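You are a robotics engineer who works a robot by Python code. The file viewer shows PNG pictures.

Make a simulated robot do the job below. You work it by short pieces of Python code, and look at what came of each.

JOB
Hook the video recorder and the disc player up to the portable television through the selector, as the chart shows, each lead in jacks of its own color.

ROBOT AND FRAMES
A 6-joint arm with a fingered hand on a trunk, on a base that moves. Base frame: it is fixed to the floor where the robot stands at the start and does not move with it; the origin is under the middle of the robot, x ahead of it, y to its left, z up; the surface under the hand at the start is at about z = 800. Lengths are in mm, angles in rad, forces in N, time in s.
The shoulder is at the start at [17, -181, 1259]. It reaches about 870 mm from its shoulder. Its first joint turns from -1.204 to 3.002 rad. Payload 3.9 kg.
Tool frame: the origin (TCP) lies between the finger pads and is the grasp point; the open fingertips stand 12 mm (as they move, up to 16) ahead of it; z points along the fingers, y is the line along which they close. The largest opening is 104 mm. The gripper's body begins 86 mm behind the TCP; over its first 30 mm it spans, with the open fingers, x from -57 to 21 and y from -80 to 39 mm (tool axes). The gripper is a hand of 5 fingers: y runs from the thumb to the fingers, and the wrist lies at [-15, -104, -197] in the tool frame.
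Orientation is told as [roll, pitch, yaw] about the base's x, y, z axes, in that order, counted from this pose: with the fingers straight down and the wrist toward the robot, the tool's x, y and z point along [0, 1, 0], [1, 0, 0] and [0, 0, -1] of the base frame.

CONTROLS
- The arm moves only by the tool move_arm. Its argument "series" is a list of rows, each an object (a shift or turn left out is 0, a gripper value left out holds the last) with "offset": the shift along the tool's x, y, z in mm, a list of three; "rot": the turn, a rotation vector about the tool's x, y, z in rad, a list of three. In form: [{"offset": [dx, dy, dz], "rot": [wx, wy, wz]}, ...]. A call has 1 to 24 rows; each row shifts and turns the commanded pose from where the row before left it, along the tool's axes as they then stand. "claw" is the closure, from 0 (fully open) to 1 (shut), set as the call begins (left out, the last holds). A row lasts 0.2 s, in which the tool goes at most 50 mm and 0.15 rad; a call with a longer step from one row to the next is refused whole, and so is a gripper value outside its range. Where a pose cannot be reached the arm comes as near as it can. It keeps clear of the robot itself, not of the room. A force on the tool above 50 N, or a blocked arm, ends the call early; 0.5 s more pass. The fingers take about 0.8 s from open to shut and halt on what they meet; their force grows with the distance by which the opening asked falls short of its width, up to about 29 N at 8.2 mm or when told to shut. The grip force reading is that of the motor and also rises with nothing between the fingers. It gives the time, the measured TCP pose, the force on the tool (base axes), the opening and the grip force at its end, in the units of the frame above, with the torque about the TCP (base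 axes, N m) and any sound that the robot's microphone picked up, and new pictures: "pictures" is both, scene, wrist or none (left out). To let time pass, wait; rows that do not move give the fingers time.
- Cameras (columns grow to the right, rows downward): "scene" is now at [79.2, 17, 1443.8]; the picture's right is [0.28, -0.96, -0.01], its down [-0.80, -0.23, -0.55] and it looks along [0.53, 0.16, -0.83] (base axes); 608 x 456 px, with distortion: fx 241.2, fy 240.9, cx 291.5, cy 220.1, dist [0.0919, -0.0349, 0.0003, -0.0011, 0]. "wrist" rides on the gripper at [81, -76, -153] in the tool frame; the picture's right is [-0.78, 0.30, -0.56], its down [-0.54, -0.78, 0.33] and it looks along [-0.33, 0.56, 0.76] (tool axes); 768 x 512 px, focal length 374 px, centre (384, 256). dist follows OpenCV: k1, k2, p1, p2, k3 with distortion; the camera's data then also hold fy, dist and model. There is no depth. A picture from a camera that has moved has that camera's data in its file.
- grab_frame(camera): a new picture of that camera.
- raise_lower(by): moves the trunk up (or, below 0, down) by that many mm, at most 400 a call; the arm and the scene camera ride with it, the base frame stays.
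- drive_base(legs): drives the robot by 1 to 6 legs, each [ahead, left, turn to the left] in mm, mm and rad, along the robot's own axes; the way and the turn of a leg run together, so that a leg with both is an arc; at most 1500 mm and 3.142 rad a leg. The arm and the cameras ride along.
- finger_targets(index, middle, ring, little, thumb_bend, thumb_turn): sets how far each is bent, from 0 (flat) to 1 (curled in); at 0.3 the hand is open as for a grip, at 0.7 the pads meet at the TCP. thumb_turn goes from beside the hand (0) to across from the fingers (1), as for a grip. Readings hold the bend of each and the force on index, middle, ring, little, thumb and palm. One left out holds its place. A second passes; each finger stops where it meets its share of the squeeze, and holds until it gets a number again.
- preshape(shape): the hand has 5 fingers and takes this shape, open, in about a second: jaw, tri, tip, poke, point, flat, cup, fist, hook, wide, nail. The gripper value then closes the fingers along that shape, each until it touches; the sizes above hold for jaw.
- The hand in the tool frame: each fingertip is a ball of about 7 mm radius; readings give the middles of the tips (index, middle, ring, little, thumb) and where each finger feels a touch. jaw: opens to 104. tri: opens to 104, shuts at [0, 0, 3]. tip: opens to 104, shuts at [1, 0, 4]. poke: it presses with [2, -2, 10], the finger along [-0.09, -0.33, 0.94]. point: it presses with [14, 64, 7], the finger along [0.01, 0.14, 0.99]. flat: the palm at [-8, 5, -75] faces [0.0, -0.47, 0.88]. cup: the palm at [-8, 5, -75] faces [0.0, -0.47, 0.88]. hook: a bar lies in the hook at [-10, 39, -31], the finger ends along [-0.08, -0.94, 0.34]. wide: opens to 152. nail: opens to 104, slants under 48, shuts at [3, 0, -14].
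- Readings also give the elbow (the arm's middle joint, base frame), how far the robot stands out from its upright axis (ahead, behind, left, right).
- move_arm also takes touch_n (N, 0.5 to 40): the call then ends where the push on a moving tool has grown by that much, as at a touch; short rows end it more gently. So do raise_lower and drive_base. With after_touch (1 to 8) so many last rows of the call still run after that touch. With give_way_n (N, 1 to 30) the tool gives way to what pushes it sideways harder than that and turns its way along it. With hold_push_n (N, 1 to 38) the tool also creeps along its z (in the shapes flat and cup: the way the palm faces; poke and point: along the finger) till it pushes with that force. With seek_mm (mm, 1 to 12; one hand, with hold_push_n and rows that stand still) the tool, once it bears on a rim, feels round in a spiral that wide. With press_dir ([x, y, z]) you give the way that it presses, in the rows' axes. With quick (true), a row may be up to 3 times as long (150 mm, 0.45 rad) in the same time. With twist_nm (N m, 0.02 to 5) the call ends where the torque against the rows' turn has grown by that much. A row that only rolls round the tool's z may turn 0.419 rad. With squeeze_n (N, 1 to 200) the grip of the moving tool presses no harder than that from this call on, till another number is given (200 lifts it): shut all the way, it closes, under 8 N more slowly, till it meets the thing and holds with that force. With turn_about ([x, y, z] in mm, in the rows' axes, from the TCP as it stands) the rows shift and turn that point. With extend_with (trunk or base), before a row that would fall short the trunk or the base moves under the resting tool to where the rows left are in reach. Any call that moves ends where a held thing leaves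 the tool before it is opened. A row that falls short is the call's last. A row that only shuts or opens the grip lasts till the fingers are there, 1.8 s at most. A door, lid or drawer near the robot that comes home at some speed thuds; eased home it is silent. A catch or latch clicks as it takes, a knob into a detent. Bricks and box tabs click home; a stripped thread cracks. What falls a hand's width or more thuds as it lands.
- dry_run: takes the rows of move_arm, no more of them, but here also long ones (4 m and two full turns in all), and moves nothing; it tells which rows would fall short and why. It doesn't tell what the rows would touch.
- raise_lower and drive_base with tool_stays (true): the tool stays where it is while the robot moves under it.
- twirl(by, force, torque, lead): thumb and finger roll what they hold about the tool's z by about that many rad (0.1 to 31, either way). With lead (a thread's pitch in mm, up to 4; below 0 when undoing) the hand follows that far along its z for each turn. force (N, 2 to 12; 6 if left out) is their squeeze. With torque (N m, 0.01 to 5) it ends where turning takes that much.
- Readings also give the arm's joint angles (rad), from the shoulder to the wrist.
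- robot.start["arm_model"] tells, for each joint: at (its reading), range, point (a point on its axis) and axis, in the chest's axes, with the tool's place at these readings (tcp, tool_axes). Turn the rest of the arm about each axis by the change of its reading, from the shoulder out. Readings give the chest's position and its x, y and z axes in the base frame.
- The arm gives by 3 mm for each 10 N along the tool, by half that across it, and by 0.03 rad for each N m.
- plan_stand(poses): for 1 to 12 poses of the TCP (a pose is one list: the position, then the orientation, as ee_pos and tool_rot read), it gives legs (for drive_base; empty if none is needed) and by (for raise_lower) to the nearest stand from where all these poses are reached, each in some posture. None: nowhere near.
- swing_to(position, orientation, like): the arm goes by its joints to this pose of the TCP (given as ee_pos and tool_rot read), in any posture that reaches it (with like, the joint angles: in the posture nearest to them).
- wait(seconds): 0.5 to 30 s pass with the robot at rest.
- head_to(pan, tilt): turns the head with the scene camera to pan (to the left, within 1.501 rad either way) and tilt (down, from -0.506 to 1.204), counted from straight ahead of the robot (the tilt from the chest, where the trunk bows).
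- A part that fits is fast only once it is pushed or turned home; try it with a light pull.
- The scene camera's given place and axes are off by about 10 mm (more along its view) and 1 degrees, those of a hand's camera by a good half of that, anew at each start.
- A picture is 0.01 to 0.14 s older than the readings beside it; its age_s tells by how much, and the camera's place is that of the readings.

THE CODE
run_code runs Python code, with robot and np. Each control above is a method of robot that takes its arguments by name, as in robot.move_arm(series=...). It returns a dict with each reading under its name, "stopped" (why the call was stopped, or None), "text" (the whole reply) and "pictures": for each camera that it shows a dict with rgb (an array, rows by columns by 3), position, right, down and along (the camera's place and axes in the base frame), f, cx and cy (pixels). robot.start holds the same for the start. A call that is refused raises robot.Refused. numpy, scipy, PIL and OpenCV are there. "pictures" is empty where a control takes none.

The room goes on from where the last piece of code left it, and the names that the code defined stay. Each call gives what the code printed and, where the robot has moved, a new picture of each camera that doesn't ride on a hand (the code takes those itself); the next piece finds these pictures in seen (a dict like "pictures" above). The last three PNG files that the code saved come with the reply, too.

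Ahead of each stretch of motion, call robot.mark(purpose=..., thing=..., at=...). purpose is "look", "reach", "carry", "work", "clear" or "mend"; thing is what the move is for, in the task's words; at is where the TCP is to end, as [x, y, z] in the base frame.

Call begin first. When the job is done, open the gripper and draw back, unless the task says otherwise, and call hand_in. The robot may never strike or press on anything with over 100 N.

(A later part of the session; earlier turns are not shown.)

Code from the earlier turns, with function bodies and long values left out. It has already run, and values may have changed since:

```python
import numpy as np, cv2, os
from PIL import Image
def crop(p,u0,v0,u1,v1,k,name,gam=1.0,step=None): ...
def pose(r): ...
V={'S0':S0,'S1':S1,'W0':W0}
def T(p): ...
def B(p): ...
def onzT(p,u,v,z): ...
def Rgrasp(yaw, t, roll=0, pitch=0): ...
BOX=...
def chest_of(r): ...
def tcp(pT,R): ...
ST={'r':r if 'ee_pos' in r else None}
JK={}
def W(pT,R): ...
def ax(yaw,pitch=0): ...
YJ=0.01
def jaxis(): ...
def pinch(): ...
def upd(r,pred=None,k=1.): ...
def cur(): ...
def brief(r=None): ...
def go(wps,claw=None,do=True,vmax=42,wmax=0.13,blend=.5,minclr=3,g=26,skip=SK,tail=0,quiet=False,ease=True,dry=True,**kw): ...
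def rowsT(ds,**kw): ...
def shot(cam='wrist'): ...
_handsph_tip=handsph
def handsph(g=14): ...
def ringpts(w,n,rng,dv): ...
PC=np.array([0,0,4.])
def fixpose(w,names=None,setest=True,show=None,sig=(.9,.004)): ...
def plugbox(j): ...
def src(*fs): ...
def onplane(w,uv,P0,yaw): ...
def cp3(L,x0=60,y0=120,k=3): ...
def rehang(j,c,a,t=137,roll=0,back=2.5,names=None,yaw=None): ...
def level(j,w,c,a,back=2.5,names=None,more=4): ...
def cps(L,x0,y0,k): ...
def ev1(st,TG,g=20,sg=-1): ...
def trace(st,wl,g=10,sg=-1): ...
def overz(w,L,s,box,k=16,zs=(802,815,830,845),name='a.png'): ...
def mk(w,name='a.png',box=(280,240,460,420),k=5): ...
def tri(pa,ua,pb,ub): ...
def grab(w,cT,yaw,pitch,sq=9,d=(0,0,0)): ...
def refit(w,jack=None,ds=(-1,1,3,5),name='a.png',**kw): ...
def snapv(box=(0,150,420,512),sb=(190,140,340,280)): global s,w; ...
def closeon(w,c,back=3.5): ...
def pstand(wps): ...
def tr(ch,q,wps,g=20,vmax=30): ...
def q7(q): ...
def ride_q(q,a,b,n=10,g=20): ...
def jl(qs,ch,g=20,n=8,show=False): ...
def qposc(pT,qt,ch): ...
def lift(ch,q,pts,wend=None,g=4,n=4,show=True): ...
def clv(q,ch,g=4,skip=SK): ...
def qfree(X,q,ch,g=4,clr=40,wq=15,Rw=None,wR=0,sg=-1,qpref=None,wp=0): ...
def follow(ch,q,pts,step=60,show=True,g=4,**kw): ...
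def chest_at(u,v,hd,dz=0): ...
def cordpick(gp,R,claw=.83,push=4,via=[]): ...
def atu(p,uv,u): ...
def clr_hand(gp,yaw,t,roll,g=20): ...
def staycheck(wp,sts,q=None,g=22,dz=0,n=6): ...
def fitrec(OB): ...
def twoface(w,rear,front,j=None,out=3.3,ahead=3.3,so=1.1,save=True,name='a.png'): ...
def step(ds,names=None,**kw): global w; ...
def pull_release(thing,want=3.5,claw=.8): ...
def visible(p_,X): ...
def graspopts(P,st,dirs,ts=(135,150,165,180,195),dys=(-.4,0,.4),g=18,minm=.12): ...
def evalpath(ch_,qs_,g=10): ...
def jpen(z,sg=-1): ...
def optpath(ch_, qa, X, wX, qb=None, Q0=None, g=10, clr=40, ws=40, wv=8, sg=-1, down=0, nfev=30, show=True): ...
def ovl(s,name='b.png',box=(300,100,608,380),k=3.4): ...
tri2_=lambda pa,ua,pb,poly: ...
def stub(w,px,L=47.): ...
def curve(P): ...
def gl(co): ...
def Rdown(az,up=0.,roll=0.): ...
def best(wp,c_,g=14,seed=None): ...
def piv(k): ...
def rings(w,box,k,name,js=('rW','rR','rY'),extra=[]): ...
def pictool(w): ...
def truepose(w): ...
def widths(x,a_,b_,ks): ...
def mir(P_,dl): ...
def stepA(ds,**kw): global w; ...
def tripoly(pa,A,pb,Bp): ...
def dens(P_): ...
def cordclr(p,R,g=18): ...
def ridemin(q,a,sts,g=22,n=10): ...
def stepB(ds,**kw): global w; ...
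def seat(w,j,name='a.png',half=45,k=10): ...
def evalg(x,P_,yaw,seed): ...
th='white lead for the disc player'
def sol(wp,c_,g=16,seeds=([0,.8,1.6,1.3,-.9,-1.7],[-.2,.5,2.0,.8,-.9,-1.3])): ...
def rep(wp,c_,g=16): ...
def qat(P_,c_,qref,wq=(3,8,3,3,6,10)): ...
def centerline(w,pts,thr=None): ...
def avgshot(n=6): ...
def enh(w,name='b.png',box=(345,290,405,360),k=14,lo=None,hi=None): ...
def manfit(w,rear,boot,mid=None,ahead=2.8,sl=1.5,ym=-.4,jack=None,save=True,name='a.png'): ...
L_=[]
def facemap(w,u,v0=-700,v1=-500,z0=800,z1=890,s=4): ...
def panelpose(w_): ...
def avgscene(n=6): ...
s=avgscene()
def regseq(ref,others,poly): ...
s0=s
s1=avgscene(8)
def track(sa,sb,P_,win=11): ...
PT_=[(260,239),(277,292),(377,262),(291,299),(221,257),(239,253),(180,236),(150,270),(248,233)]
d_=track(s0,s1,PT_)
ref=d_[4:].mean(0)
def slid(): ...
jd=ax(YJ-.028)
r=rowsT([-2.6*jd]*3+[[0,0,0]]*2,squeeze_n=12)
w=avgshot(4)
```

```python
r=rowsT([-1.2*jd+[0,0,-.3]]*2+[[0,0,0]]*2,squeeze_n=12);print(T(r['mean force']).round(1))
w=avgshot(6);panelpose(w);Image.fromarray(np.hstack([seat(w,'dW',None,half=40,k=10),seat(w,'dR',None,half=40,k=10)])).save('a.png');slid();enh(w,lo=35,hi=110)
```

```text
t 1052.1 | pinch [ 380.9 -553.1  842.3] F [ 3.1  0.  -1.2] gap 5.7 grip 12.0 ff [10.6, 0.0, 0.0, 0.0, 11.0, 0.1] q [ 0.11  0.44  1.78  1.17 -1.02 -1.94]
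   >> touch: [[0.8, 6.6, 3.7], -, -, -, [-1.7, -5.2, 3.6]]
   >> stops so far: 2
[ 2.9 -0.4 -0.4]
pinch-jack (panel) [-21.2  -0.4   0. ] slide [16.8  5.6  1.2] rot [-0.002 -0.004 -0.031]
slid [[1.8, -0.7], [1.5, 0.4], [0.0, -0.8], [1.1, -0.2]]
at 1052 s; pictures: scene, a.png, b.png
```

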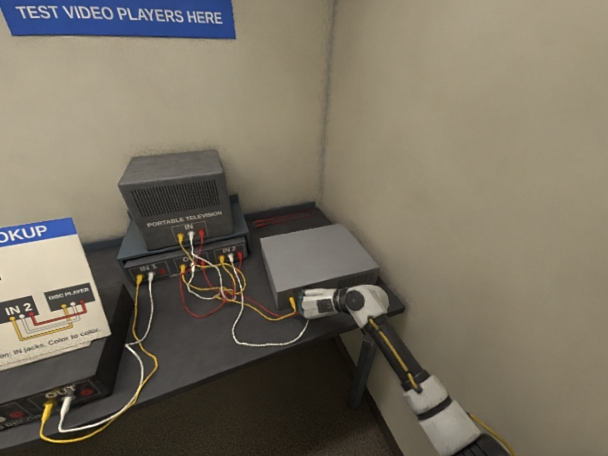

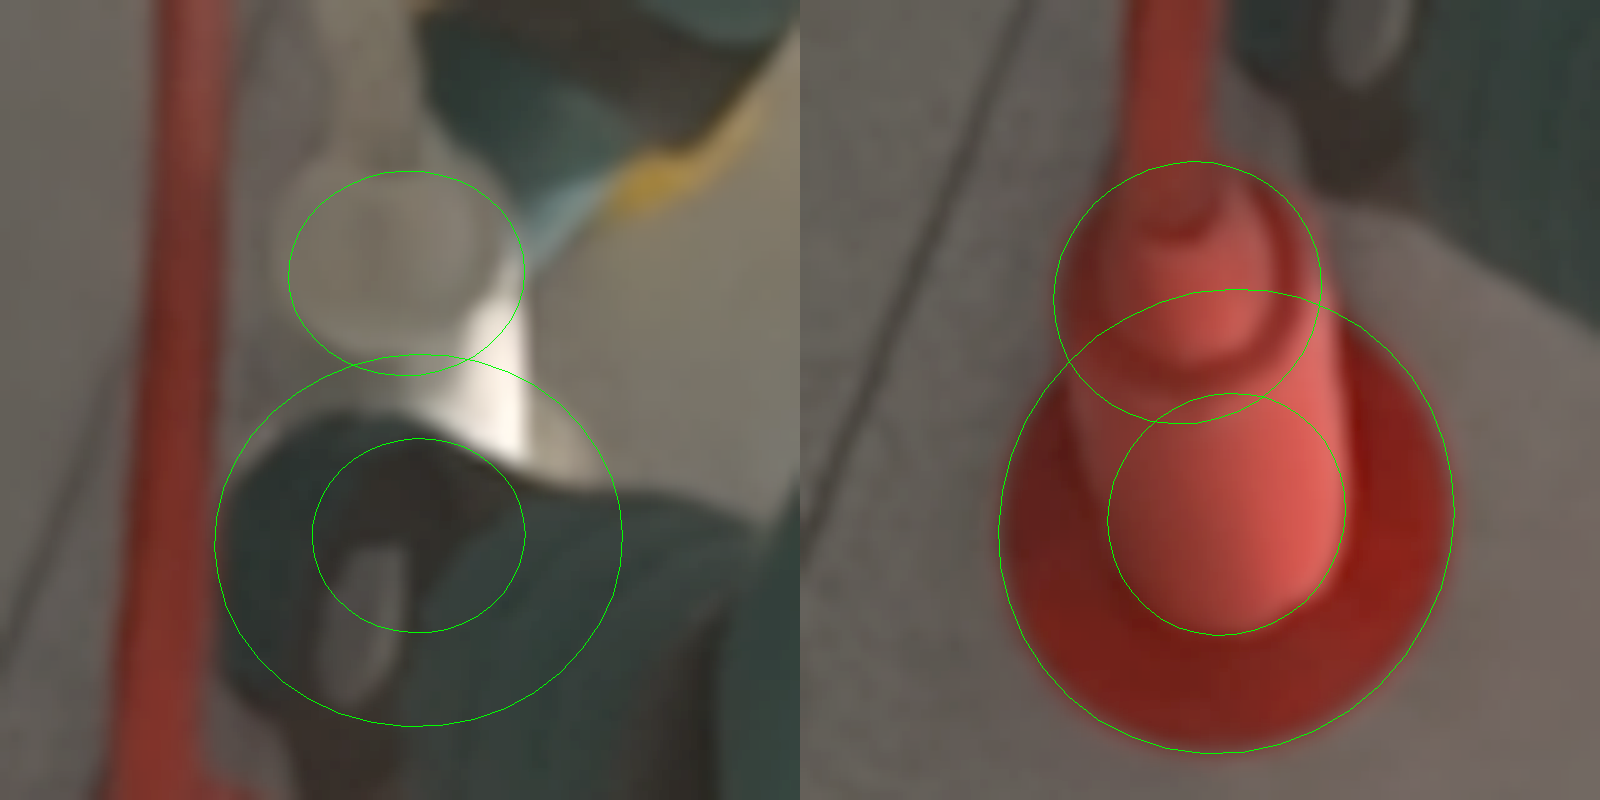

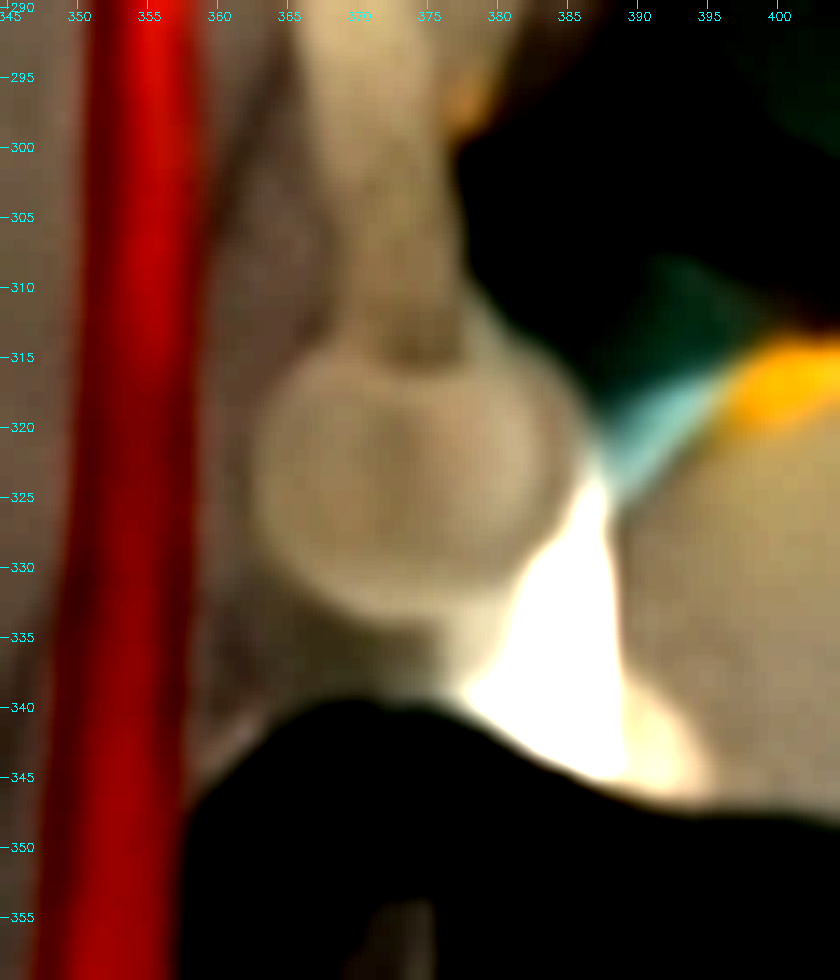

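```python
def simjab(rows,tau,m,run=12.2,Fd=99,ka=2900,kf=3500,ma=2.5,two=True):
    dt=2e-4;n=int((len(rows)*.2+.8)/dt);tt=np.arange(n)*dt;cmd=np.interp(tt,np.arange(len(rows)+1)*.2,np.r_[0,np.cumsum(rows)])*1e-3
    k=1/(1/ka+1/kf);gap=run*1e-3-9.5/k      # plug travel to the detent
    y1=y2=0;xa=3/ka;va=0;xp=3/k;xd=0;vd=0;pk=0;rel=0;x0=xp;vmax=0
    for i in range(n):
        y1+=(cmd[i]-y1)*dt/(tau/2 if two else tau);y2=y2+(y1-y2)*dt/(tau/2) if two else y1
        F=kf*(xa-(x0+xd+rel))
        if F>2.6 and rel<gap: rel=min(gap,rel+(F-2.6)/kf);F=kf*(xa-(x0+xd+rel))
        if F<-3: rel+=(F+3)/kf;F=-3
        va+=(ka*(y2-xa)+2*.8*np.sqrt(ka*ma)*((y1-y2)/(tau/2)*two-va)-F)/ma*dt;xa+=va*dt;vmax=max(vmax,va)
        if vd>0 or F>6.5: vd=max(0,vd+(F-6.5)/m*dt);xd+=vd*dt
        pk=max(pk,F)
    return round(pk,1),round(xd*1e3,1),round(vmax*1e3),round(F,1)
print('earlier',[simjab([9],tau,m,run=9.5/1.586+1e-3-2.3) for tau in(.08,.2) for m in(.7,1.3)])
for rows in([24,-7],[28,-12],[32,-15],[20],[36,-20]):
    print(rows,[simjab(rows,tau,m) for tau in(.08,.2) for m in(.7,1.3)])
```

```text
earlier [(np.float64(7.5), np.float64(3.1), 30, np.float64(6.4)), (np.float64(7.9), np.float64(3.2), 27, np.float64(6.2)), (np.float64(6.9), np.float64(3.0), 15, np.float64(6.5)), (np.float64(7.1), np.float64(3.0), 16, np.float64(6.5))]
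[24, -7] [(np.float64(11.0), np.float64(10.7), 110, np.float64(-2.9)), (np.float64(12.3), np.float64(10.7), 109, np.float64(-2.9)), (np.float64(9.0), np.float64(5.7), 78, np.float64(5.1)), (np.float64(9.5), np.float64(5.9), 78, np.float64(4.8))]
[28, -12] [(np.float64(11.7), np.float64(14.1), 142, np.float64(-3.0)), (np.float64(13.2), np.float64(14.2), 133, np.float64(-3.0)), (np.float64(9.7), np.float64(7.4), 90, np.float64(0.8)), (np.float64(10.6), np.float64(7.6), 90, np.float64(0.5))]
[32, -15] [(np.float64(12.4), np.float64(17.7), 172, np.float64(-3.0)), (np.float64(14.2), np.float64(18.1), 167, np.float64(-3.0)), (np.float64(10.4), np.float64(9.7), 100, np.float64(-1.3)), (np.float64(11.5), np.float64(10.1), 100, np.float64(-1.9))]
[20] [(np.float64(10.2), np.float64(8.2), 94, np.float64(5.9)), (np.float64(11.2), np.float64(8.3), 94, np.float64(5.8)), (np.float64(8.3), np.float64(7.8), 65, np.float64(6.5)), (np.float64(8.7), np.float64(7.8), 65, np.float64(6.5))]
[36, -20] [(np.float64(13.1), np.float64(21.1), 198, np.float64(-3.0)), (np.float64(15.1), np.float64(21.7), 198, np.float64(-3.0)), (np.float64(11.0), np.float64(11.7), 108, -3), (np.float64(12.3), np.float64(12.2), 108, -3)]
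at 1052 s; pictures: none, as the robot has not moved
```

```python
robot.mark(purpose='work',thing=th+', press home in the disc player',at=(pose(ST['r'])[0]+B(12*jd)).tolist())
r=rowsT([-2*jd+[0,0,.2],[0,0,0],25.5*jd+[0,.5,.3],-6*jd,[0,0,0],[0,0,0]],squeeze_n=12);print(T(r['mean force']).round(1))
w=avgshot(6);panelpose(w);Image.fromarray(np.hstack([seat(w,'dW',None,half=40,k=10),seat(w,'dR',None,half=40,k=10)])).save('a.png');slid()
```

```text
t 1053.7 | pinch [ 394.9 -551.6  842.4] F [-3.8  1.1  0.1] gap 7.0 grip 12.0 ff [12.4, 0.0, 0.0, 0.1, 11.5, 0.0] q [ 0.17  0.42  1.72  1.16 -1.04 -1.96]
   >> touch: [[1.6, 7.8, 4.3], -, -, -, [1.2, -3.7, 3.0]]
   >> stops so far: 2
[-3.4  1.1  0.4]
pinch-jack (panel) [-15.7  -0.3   0.2] slide [25.3  7.   1.1] rot [-0.    -0.013 -0.052]
slid [[11.6, -5.8], [13.2, 1.1], [1.4, 0.8], [8.3, 1.8]]
at 1054 s; pictures: scene, a.png
```

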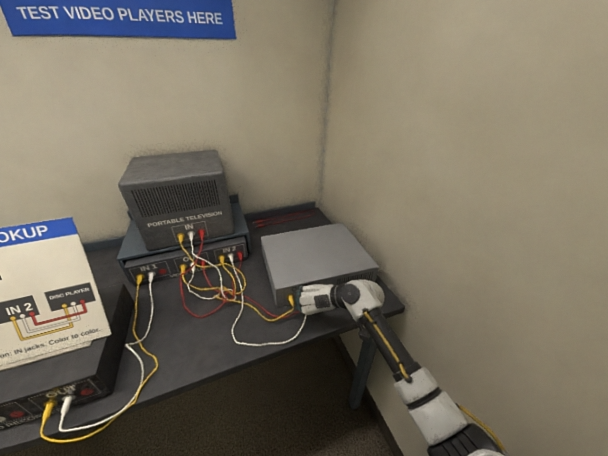

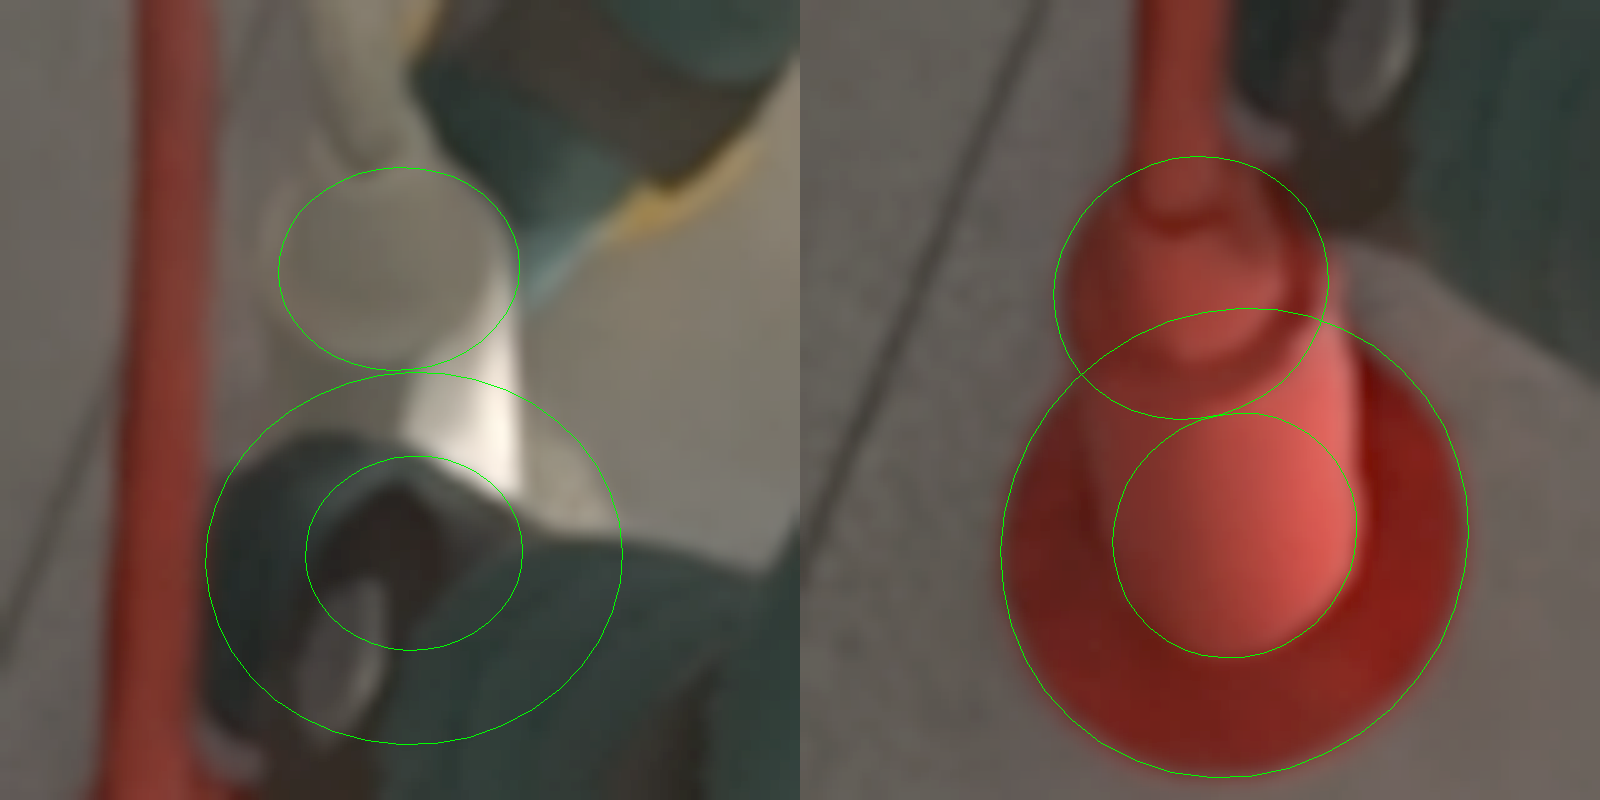

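```python
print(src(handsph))
D_={}
for t_,n,r_ in L_:
    for k_ in range(4):
        D_.setdefault((r_['shape'],k_,round(r_['bend'][k_]*20)/20),[]).append(np.r_[r_['bend'][k_],r_['fingertips'][k_]])
    D_.setdefault((r_['shape'],4,round(r_['bend'][4]*20)/20),[]).append(np.r_[r_['bend'][4],r_['fingertips'][4],r_['bend'][5]])
for k_ in sorted(D_): print(k_[:2],len(D_[k_]),np.mean(D_[k_],0).round(2))
print({k:robot.start[k] for k in('shape','bend','fingertips')})
```

```text
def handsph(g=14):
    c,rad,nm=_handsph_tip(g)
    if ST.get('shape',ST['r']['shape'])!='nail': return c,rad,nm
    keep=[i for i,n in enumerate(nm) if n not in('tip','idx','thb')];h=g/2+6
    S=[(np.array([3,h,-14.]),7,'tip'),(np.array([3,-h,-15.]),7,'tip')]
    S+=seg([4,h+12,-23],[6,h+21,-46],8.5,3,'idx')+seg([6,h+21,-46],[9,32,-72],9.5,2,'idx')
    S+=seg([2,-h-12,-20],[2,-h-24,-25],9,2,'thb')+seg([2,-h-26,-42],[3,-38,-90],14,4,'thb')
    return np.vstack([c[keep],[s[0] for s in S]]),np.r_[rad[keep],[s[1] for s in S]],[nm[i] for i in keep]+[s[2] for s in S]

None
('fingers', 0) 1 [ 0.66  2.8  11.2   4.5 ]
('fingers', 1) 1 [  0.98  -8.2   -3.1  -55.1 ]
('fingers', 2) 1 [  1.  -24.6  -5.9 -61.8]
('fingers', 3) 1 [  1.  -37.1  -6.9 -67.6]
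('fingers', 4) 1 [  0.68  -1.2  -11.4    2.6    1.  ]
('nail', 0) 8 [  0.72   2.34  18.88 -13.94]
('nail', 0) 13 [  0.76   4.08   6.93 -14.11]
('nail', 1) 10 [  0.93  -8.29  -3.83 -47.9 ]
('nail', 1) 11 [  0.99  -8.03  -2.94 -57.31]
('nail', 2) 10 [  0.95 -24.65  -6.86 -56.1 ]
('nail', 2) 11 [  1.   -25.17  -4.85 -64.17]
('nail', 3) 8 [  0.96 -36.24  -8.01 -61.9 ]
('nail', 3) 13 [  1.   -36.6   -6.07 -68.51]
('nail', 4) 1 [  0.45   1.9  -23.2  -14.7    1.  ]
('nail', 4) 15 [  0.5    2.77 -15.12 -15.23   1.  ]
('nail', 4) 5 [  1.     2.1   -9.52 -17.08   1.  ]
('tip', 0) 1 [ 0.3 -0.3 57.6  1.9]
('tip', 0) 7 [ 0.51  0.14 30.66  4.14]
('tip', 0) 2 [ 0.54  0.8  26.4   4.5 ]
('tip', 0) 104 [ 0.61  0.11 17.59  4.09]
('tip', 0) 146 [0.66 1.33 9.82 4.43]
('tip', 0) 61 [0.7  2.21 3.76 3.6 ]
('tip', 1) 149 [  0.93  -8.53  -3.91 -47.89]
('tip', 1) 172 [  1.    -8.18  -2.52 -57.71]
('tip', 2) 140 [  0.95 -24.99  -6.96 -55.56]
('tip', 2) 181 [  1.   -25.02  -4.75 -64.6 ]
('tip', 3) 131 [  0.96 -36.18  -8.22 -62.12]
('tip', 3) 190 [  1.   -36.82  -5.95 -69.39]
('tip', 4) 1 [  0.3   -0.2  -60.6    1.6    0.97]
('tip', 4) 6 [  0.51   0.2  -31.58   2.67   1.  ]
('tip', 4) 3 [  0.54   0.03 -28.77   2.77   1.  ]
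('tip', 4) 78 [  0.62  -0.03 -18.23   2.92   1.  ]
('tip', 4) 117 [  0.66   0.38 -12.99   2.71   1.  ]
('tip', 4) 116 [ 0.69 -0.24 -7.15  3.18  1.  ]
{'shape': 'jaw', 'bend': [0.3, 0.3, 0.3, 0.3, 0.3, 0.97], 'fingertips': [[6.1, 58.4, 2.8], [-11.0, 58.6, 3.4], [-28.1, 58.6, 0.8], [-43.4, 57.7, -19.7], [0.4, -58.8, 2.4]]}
at 1054 s; pictures: none, as the robot has not moved
```

```python
for i,(t_,n,r_) in enumerate(L_):
    if r_['shape']=='fingers':
        for t2,n2,r2 in L_[i-1:i+2]: print(n2,{k:r2[k] for k in('t','shape','bend','finger forces','finger_force','finger_gap')})
        print(r_['text'])
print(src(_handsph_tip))
ch=chest_of(ST['r']);p0=pinch()
for t_,rl in((135,10),(149,15),(149,20),(149,25),(155,38)):
    R_=Rgrasp(-.04,t_,rl);wp=W(p0,R_);o=lambda x:T(R_@(np.array(x)-PC)).round(0)
    print(t_,rl,rep(wp,ch),'little .3/.45',o([-43,57,-19]),o([-43,40,-15]),'ring pip',o([-27,5,-34]),'ring tip',o([-25,-5,-65]),'wrist',o([-15,-104,-197]))
Image.fromarray(V['W333']['rgb']).crop((340,170,560,400)).resize((1100,1150),Image.BICUBIC).point(lambda x:255*(x/255)**.55).save('a.png')
```

```text
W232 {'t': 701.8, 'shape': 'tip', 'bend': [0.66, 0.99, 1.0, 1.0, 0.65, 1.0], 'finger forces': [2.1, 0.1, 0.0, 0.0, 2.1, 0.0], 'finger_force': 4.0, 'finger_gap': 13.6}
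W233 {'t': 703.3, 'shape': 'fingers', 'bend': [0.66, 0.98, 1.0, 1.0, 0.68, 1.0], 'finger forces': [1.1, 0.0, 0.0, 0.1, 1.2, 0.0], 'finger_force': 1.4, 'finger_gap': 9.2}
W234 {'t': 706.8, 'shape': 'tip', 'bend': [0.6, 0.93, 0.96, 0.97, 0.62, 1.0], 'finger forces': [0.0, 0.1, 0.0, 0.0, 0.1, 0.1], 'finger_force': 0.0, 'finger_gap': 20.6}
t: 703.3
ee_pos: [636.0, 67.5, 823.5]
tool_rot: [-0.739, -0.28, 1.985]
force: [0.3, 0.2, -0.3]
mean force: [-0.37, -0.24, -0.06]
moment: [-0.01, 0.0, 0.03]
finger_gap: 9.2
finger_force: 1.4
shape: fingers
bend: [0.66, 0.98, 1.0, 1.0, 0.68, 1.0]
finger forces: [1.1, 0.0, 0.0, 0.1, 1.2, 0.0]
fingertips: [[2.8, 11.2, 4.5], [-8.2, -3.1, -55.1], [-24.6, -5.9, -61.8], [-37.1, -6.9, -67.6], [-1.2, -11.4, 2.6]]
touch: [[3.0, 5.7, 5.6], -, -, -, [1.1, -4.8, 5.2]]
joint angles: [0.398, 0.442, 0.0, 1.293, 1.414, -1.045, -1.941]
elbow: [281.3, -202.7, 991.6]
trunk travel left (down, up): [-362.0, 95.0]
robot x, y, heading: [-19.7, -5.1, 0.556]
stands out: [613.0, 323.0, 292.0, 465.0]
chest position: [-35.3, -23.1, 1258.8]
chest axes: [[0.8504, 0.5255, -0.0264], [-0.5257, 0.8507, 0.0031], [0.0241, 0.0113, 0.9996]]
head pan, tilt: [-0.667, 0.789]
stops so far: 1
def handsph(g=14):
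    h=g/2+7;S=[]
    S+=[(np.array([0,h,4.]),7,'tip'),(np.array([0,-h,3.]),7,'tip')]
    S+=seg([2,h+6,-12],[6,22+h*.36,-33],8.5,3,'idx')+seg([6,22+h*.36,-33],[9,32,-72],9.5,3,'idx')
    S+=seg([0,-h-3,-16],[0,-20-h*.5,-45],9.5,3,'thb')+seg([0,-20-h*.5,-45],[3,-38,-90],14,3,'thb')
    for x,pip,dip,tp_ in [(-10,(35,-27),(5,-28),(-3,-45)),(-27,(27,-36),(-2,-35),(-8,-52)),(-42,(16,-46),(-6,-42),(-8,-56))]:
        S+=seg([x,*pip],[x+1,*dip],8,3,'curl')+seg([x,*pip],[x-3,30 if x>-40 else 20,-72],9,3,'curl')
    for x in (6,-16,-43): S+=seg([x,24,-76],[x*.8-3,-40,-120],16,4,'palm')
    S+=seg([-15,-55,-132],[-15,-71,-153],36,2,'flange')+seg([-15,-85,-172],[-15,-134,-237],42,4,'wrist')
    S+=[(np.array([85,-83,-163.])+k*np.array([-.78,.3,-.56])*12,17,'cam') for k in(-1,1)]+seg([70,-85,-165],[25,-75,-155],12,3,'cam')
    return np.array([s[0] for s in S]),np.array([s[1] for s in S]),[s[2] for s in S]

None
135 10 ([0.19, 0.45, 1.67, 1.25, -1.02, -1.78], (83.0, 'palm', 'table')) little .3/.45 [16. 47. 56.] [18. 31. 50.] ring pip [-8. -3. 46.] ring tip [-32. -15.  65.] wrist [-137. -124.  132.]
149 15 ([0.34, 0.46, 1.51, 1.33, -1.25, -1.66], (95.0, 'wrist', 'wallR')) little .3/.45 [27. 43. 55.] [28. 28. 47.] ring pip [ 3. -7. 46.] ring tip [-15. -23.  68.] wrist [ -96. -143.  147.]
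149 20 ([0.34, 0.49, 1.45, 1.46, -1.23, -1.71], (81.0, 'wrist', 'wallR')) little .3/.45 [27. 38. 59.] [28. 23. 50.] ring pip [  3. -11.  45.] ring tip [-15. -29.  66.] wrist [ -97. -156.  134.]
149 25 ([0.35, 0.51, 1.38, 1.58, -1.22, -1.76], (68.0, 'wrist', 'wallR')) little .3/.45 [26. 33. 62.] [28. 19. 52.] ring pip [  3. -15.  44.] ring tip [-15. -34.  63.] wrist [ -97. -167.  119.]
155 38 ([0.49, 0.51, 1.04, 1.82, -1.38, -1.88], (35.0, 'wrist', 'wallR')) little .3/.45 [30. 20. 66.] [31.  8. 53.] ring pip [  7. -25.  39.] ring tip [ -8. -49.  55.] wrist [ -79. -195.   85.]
at 1054 s; pictures: a.png
```

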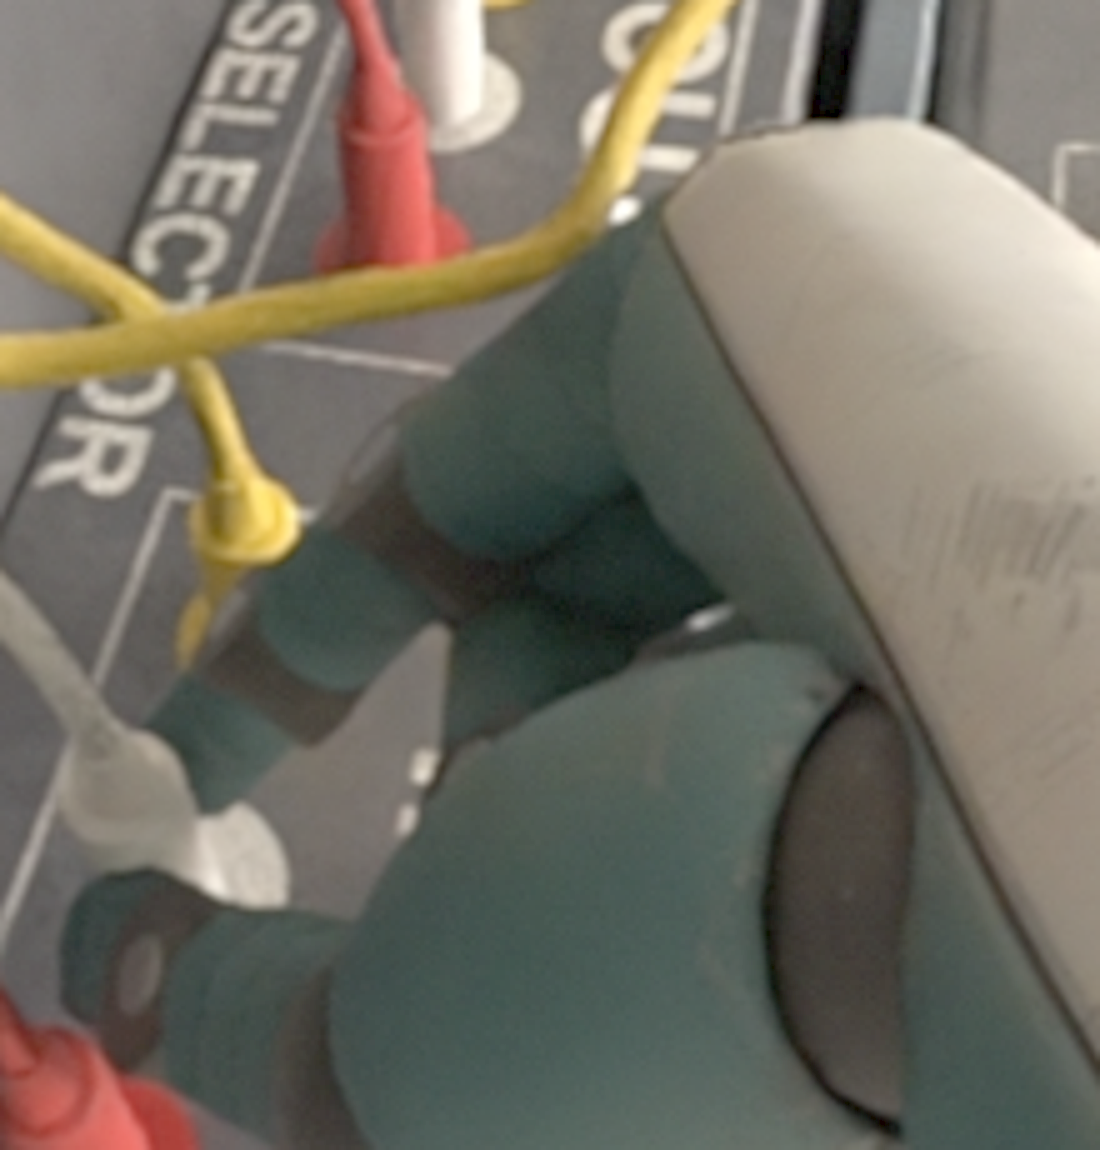

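```python
JK0={k:JK[k].copy() for k in JK};YJ0=YJ;YJ=YJ0-.052;ja=jaxis();print(ja)
for k_,d_ in(('dW',0),('dY',33.8),('dR',-33.8)): JK[k_]=np.array([409.7,-553.6,841.03])+d_*np.array([-np.sin(YJ),np.cos(YJ),0]);plugbox(k_)
BOX['disc']=([398,-850,800],[692,-474,889.5])
JR=np.array([410.6,-552.,842.2])   # the jack in the arm's readings
robot.mark(purpose='mend',thing='disc player, steady it with the little finger',at=tcp(JR-20*ja,Rgrasp(YJ,149,20)).tolist())
rowsT([-2*ja,[0,0,0],[0,0,0]],claw=.8);ST['est']=pose(ST['r'])
rowsT([-4*ja+[0,0,2.5],-3*ja+[0,0,2.5]])
r=upd(robot.finger_targets(little=.24),cur(),0.);brief();print(r['bend'],r['fingertips'])
w=shot();Image.fromarray(w['rgb']).save('a.png')
```

```text
[ 0.999 -0.042  0.   ]
t 1054.8 | pinch [ 395.  -551.3  842.9] F [0.2 1.8 1.9] gap 20.0 grip 0.1 ff [0.0, 0.1, 0.0, 0.0, 2.5, 0.0] q [ 0.16  0.42  1.72  1.16 -1.04 -1.96]
   >> touch: [-, -, -, -, [3.7, -27.6, -4.5]]
   >> stops so far: 2
t 1055.8 | pinch [ 387.5 -551.7  847.8] F [0.1 2.4 1.1] gap 21.9 grip 0.0 ff [0.0, 0.0, 0.0, 0.1, 2.4, 0.1] q [ 0.14  0.44  1.76  1.16 -1.04 -1.93]
   >> touch: [-, -, -, -, [2.6, -26.8, 5.1]]
   >> stops so far: 2
t 1057.0 | pinch [ 387.5 -551.6  847.9] F [0.3 1.9 0.8] gap 22.0 grip 1.3 ff [0.0, 0.0, 0.1, 0.0, 2.5, 0.0] q [ 0.14  0.44  1.76  1.16 -1.04 -1.93]
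   >> touch: [-, -, -, -, [3.1, -27.0, 4.5]]
   >> stops so far: 2
[0.61, 0.93, 0.95, 0.88, 0.6, 1.0] [[0.0, 17.3, 3.4], [-9.7, -3.7, -46.8], [-24.9, -7.1, -55.3], [-38.6, -6.8, -48.9], [-0.1, -18.6, 3.0]]
at 1057 s; pictures: scene, a.png
```

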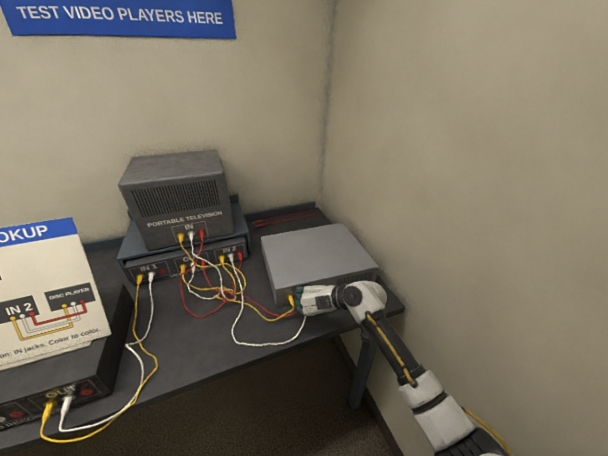

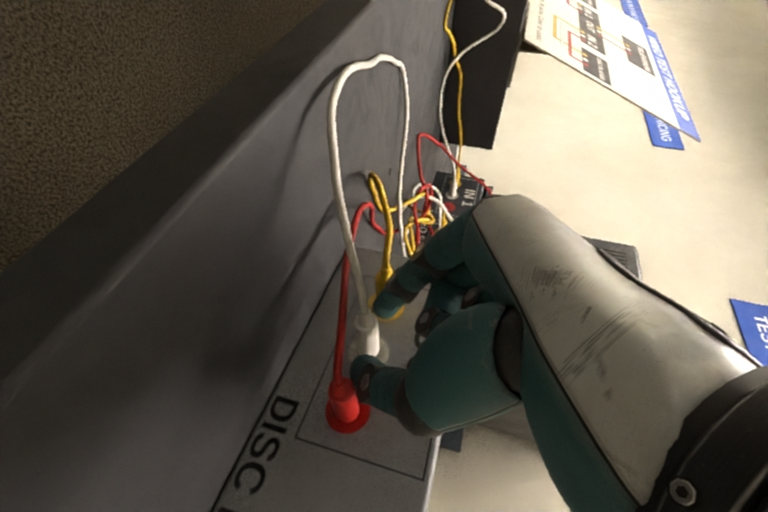

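```python
r=upd(robot.finger_targets(little=.24,thumb_bend=.63),cur(),0.);brief();print(r['bend'],r['fingertips'])
```

```text
t 1058.4 | pinch [ 387.4 -551.9  847.7] F [ 0.3 -1.1 -0.7] gap 20.0 grip 0.4 ff [0.0, 0.0, 0.0, 0.0, 0.3, 0.0] q [ 0.14  0.44  1.76  1.16 -1.04 -1.93]
   >> touch: [-, -, -, -, [4.8, -24.5, 5.1]]
   >> stops so far: 2
[0.61, 0.93, 0.95, 0.79, 0.64, 1.0] [[0.0, 17.3, 3.4], [-9.7, -3.7, -46.8], [-24.9, -7.1, -55.3], [-38.8, 1.6, -36.2], [2.3, -16.6, 4.0]]
at 1058 s; pictures: scene
```

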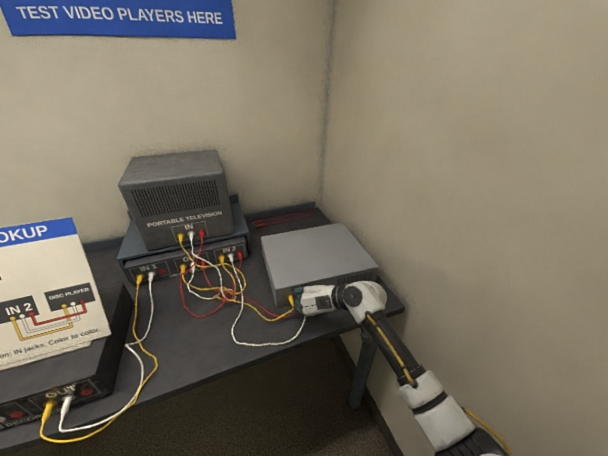

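```python
r=rowsT([[0,1,1]]);print(r['bend'])
r=upd(robot.finger_targets(little=.24),cur(),0.);brief();print(r['bend'],r['fingertips'])
```

```text
t 1059.1 | pinch [ 387.7 -550.7  848.7] F [-1.  -0.5 -0.3] gap 20.8 grip 0.1 ff [0.0, 0.0, 0.0, 0.0, 0.0, 0.0] q [ 0.14  0.43  1.76  1.16 -1.04 -1.93]
   >> stops so far: 2
[0.61, 0.93, 0.95, 0.74, 0.63, 1.0]
t 1060.5 | pinch [ 387.8 -550.9  848.7] F [ 0.2  0.1 -0.3] gap 20.4 grip 0.1 ff [0.0, 0.1, 0.0, 0.0, 0.0, 0.0] q [ 0.14  0.43  1.76  1.16 -1.04 -1.93]
   >> stops so far: 2
[0.61, 0.93, 0.95, 0.64, 0.63, 1.0] [[0.0, 17.3, 3.4], [-9.7, -3.7, -46.8], [-24.9, -7.1, -55.3], [-40.7, 23.2, -22.2], [1.2, -17.1, 2.4]]
at 1060 s; pictures: scene
```

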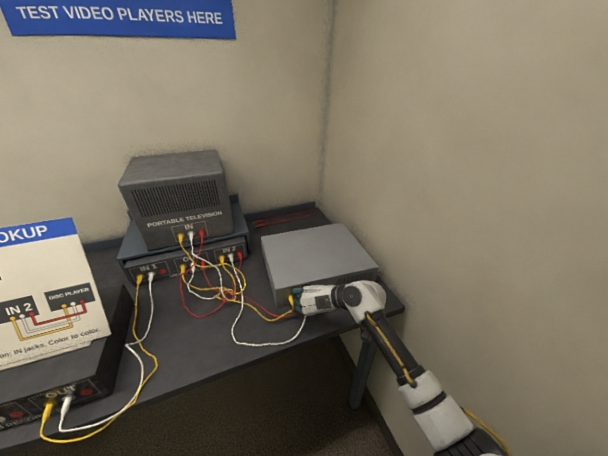

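```python
for i in range(2):
    r=upd(robot.wait(seconds=2.),cur(),0.);print(r['t'],r['bend'],r['fingertips'][3],r['finger forces'])
```

```text
1062.5 [0.61, 0.93, 0.95, 0.53, 0.63, 1.0] [-40.3, 33.3, -18.3] [0.1, 0.1, 0.0, 0.1, 0.1, 0.0]
1064.5 [0.61, 0.93, 0.95, 0.45, 0.63, 1.0] [-41.5, 43.9, -16.6] [0.0, 0.0, 0.0, 0.1, 0.0, 0.0]
at 1064 s; pictures: scene
```

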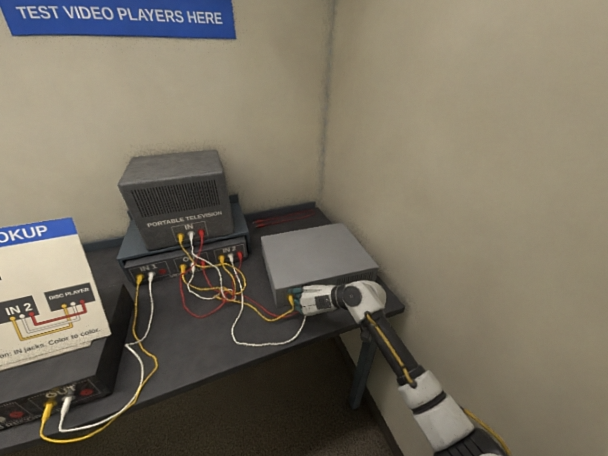

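```python
r=upd(robot.finger_targets(index=.63,thumb_bend=.65,little=.26),cur(),0.);print(r['bend'],r['fingertips'])
def lit(r=None):
    r=r or ST['r'];p,R=pose(r);d=T(p+R@np.array(r['fingertips'][3]))-JR;lf=np.cross([0,0,1],ja);e=T(p+R@PC)-JR
    print('   pinch f,left,h',np.round([e@ja,e@lf,e[2]],1),'little',np.round([d@ja,d@lf,d[2]],1),'bend',r['bend'],'F',T(r.get('mean force') or r['force']).round(1),'M',T(r['moment']).round(2))
lit()
YH=YJ+.02
go([W(JR-23*ja+[0,1,7],Rgrasp(YH+.03,133,12)),W(JR-22*ja+[0,.5,7],Rgrasp(YH,142,17)),W(JR-21*ja+[0,.5,6],Rgrasp(YH,149,17))],vmax=14,wmax=.07,minclr=-8,g=15,touch_n=5,tail=2);lit()
w=shot();Image.fromarray(w['rgb']).save('a.png');s=avgscene(3);crop(s,260,260,380,340,9,'b.png',.8)
```

```text
[0.62, 0.93, 0.95, 0.39, 0.65, 1.0] [[6.0, 15.8, 4.4], [-9.7, -3.7, -46.8], [-24.9, -7.1, -55.3], [-41.7, 50.1, -16.7], [0.7, -15.2, 2.6]]
   pinch f,left,h [-22.9   0.2   6.5] little [-19.4  50.8  52.4] bend [0.62, 0.93, 0.95, 0.39, 0.65, 1.0] F [-0. -0.  0.] M [0.   0.01 0.04]
rows 10 ik err 0.0 jump 0.06 q end [ 0.32  0.49  0.    1.52  1.4  -1.25 -1.66] [(-1.0, 'curl', 'disc', 9), (3.0, 'idx', 'p_dY', 0), (6.0, 'thb', 'p_dR', 5), (7.0, 'thb', 'p_dW', 0)]
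t 1068.4 | pinch [ 390.1 -552.   848.1] F [ 0.   0.1 -0.2] gap 16.3 grip 0.0 ff [0.0, 0.1, 0.0, 0.1, 0.0, 0.1] q [ 0.32  0.48  1.54  1.38 -1.25 -1.66]
   >> stops so far: 2
   pinch f,left,h [-20.5  -0.9   5.9] little [ 2.5 44.3 66.2] bend [0.62, 0.93, 0.95, 0.26, 0.65, 1.0] F [ 0.1 -0.1 -0.1] M [ 0.   -0.02 -0.01]
at 1068 s; pictures: scene, a.png, b.png
```

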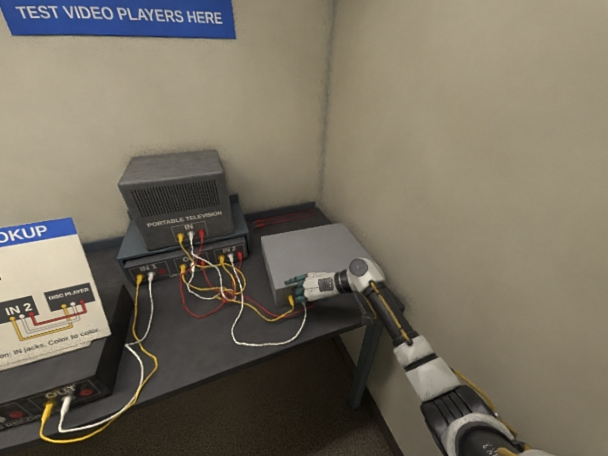

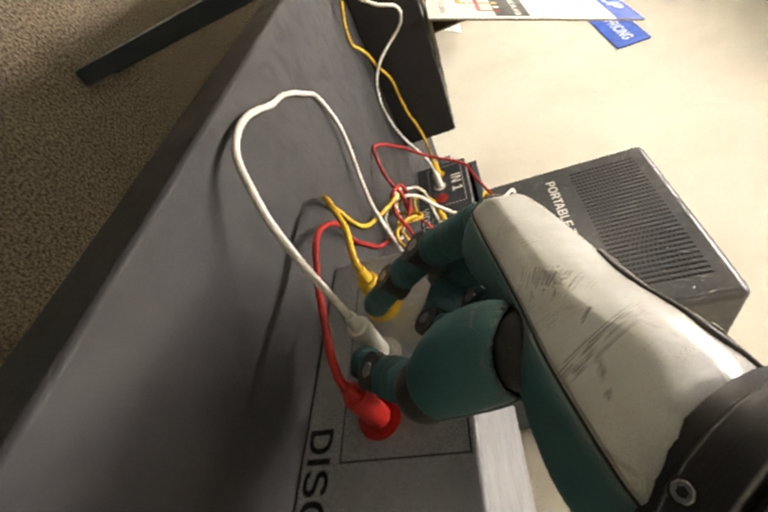

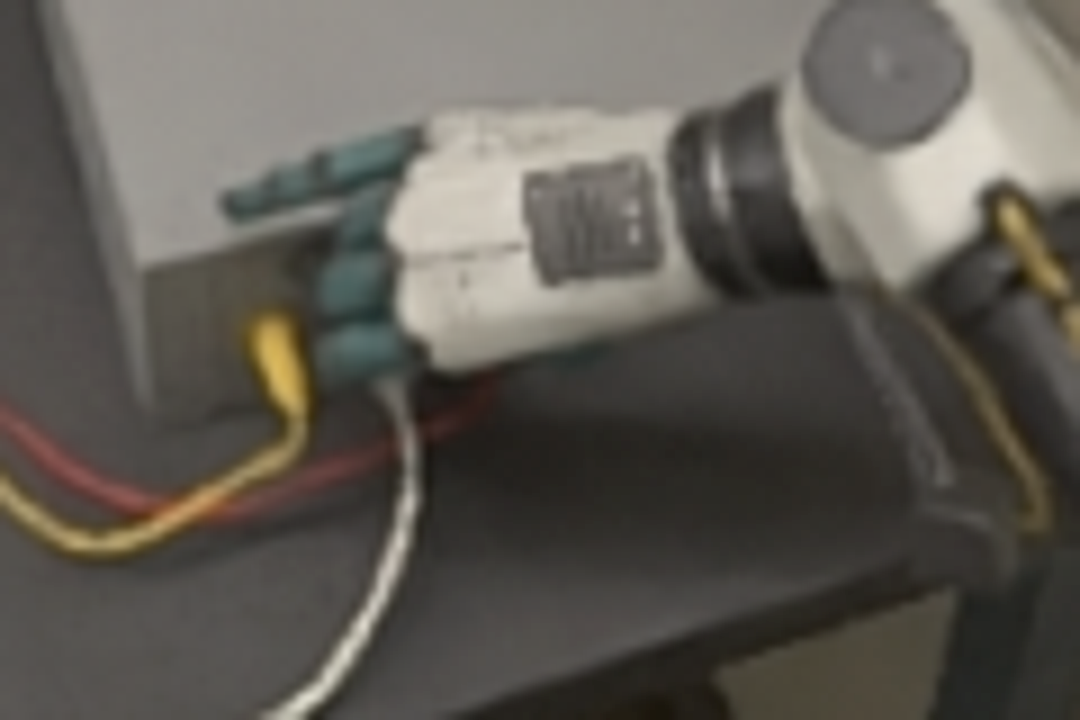

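```python
YH=YJ-.13
go([W(JR-20*ja+[0,0,3],Rgrasp(YH,146.5,17))],vmax=14,wmax=.05,minclr=-10,g=15,touch_n=4,tail=2);lit()
r=upd(robot.finger_targets(little=.42,ring=1.,middle=1.),cur(),0.);brief();lit()
w=shot();crop(w,310,260,450,400,7,'a.png',.7,step=10)
```

```text
rows 5 ik err 0.0 jump 0.05 q end [ 0.22  0.47  0.    1.65  1.28 -1.06 -1.54] [(-1.0, 'curl', 'disc', 0), (5.0, 'thb', 'p_dR', 0), (5.0, 'thb', 'p_dW', 3)]
t 1070.0 | pinch [ 388.7 -551.8  844.6] F [ 0.  -0.2  0.9] gap 16.2 grip 0.1 ff [0.1, 0.0, 0.0, 0.0, 0.1, 0.0] q [ 0.22  0.46  1.66  1.26 -1.07 -1.52]
   >> stops so far: 2
   pinch f,left,h [-21.9  -0.7   2.4] little [ 6.  40.6 63.4] bend [0.62, 0.93, 0.95, 0.26, 0.65, 1.0] F [ 0.2  0.8 -0.1] M [ 0.01 -0.03  0.02]
t 1070.9 | pinch [ 388.8 -551.9  844.9] F [-0.5 -0.3 -0.2] gap 16.2 grip 0.1 ff [0.0, 0.0, 0.1, 0.0, 0.1, 0.0] q [ 0.22  0.46  1.66  1.26 -1.07 -1.53]
   >> stops so far: 2
   pinch f,left,h [-21.8  -0.8   2.7] little [ 7.7 29.1 53.3] bend [0.62, 0.99, 0.99, 0.41, 0.65, 1.0] F [-0.2 -0.1 -0.1] M [ 0.02  0.   -0.01]
at 1071 s; pictures: scene, a.png
```

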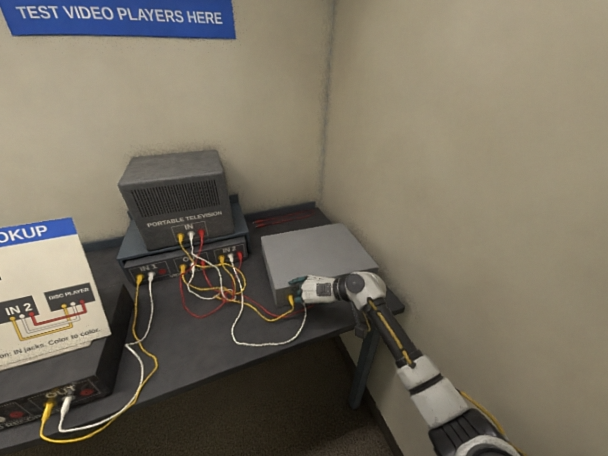

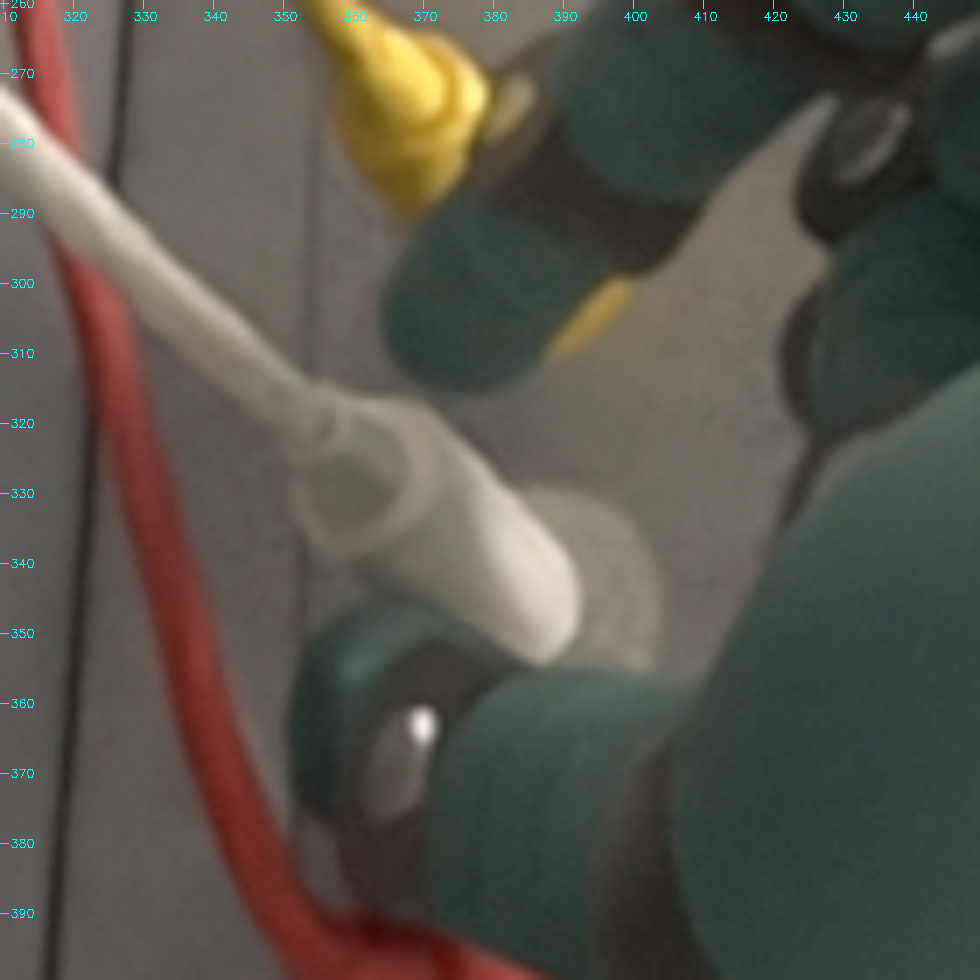

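```python
w=avgshot(4);fixpose(w,names=['dR','dW','dY'],sig=(2.5,.006),setest=False)
def rel(w):
    p,R=truepose(w);lf=np.cross([0,0,1],ja);ft=np.array(w['r']['fingertips'])
    print('   rel',{n:(lambda d:np.round([d@ja,d@lf,d[2]],1).tolist())(T(p+R@x)-JK['dW']) for n,x in(('PC',PC),('idx',ft[0]),('thb',ft[4]),('lit',ft[3]))})
rel(w);Image.fromarray(np.hstack([seat(w,'dW',None,half=40,k=10),seat(w,'dR',None,half=40,k=10)])).save('a.png');Image.fromarray(w['rgb']).save('b.png')
```

```text
Traceback (most recent call last):
  File "code685", line 1, in <module>
    w=avgshot(4);fixpose(w,names=['dR','dW','dY'],sig=(2.5,.006),setest=False)
                 ~~~~~~~^^^^^^^^^^^^^^^^^^^^^^^^^^^^^^^^^^^^^^^^^^^^^^^^^^^^^^
  File "code123", line 3, in fixpose
    _fixpose0(w,names,False,show,sig)
    ~~~~~~~~~^^^^^^^^^^^^^^^^^^^^^^^^
  File "code83", line 29, in fixpose
    D={n:ringpts(w,n,rng,dv) for n in names};D={n:d for n,d in D.items() if d is not None and len(d[0])>=3}
         ~~~~~~~^^^^^^^^^^^^
KeyError: 'fingers'
at 1071 s; pictures: none, as the robot has not moved
```

```python
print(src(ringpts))
w['r']=dict(w['r'],shape='tip')
fixpose(w,names=['dR','dW','dY'],sig=(2.5,.006),setest=False)
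def rel(w):
    p,R=truepose(w);lf=np.cross([0,0,1],ja);ft=np.array(w['r']['fingertips'])
    print('   rel',{n:(lambda d:np.round([d@ja,d@lf,d[2]],1).tolist())(T(p+R@x)-JK['dW']) for n,x in(('PC',PC),('idx',ft[0]),('thb',ft[4]),('lit',ft[3]))})
rel(w);Image.fromarray(np.hstack([seat(w,'dW',None,half=40,k=10),seat(w,'dR',None,half=40,k=10)])).save('a.png');Image.fromarray(w['rgb']).save('b.png')
```

```text
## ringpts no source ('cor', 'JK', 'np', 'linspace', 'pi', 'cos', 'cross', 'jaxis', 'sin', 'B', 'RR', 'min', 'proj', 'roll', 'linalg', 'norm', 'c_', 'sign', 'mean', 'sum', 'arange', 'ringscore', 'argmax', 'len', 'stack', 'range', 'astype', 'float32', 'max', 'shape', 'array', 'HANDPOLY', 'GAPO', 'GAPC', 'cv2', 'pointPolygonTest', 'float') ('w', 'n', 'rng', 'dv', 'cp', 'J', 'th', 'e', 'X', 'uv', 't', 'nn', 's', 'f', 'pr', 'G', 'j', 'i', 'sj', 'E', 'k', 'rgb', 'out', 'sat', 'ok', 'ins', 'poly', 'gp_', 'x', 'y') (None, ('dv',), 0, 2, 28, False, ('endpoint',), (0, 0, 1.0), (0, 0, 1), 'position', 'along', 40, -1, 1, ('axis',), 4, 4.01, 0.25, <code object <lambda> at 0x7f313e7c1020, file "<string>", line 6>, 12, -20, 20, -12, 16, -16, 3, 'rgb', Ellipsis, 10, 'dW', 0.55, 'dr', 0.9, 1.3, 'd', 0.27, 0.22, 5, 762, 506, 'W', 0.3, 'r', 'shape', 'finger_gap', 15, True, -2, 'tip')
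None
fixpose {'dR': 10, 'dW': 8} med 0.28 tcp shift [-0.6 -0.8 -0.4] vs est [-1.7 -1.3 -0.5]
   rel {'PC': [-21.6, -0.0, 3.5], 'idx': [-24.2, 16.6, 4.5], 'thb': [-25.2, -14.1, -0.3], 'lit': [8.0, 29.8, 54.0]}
at 1071 s; pictures: a.png, b.png
```

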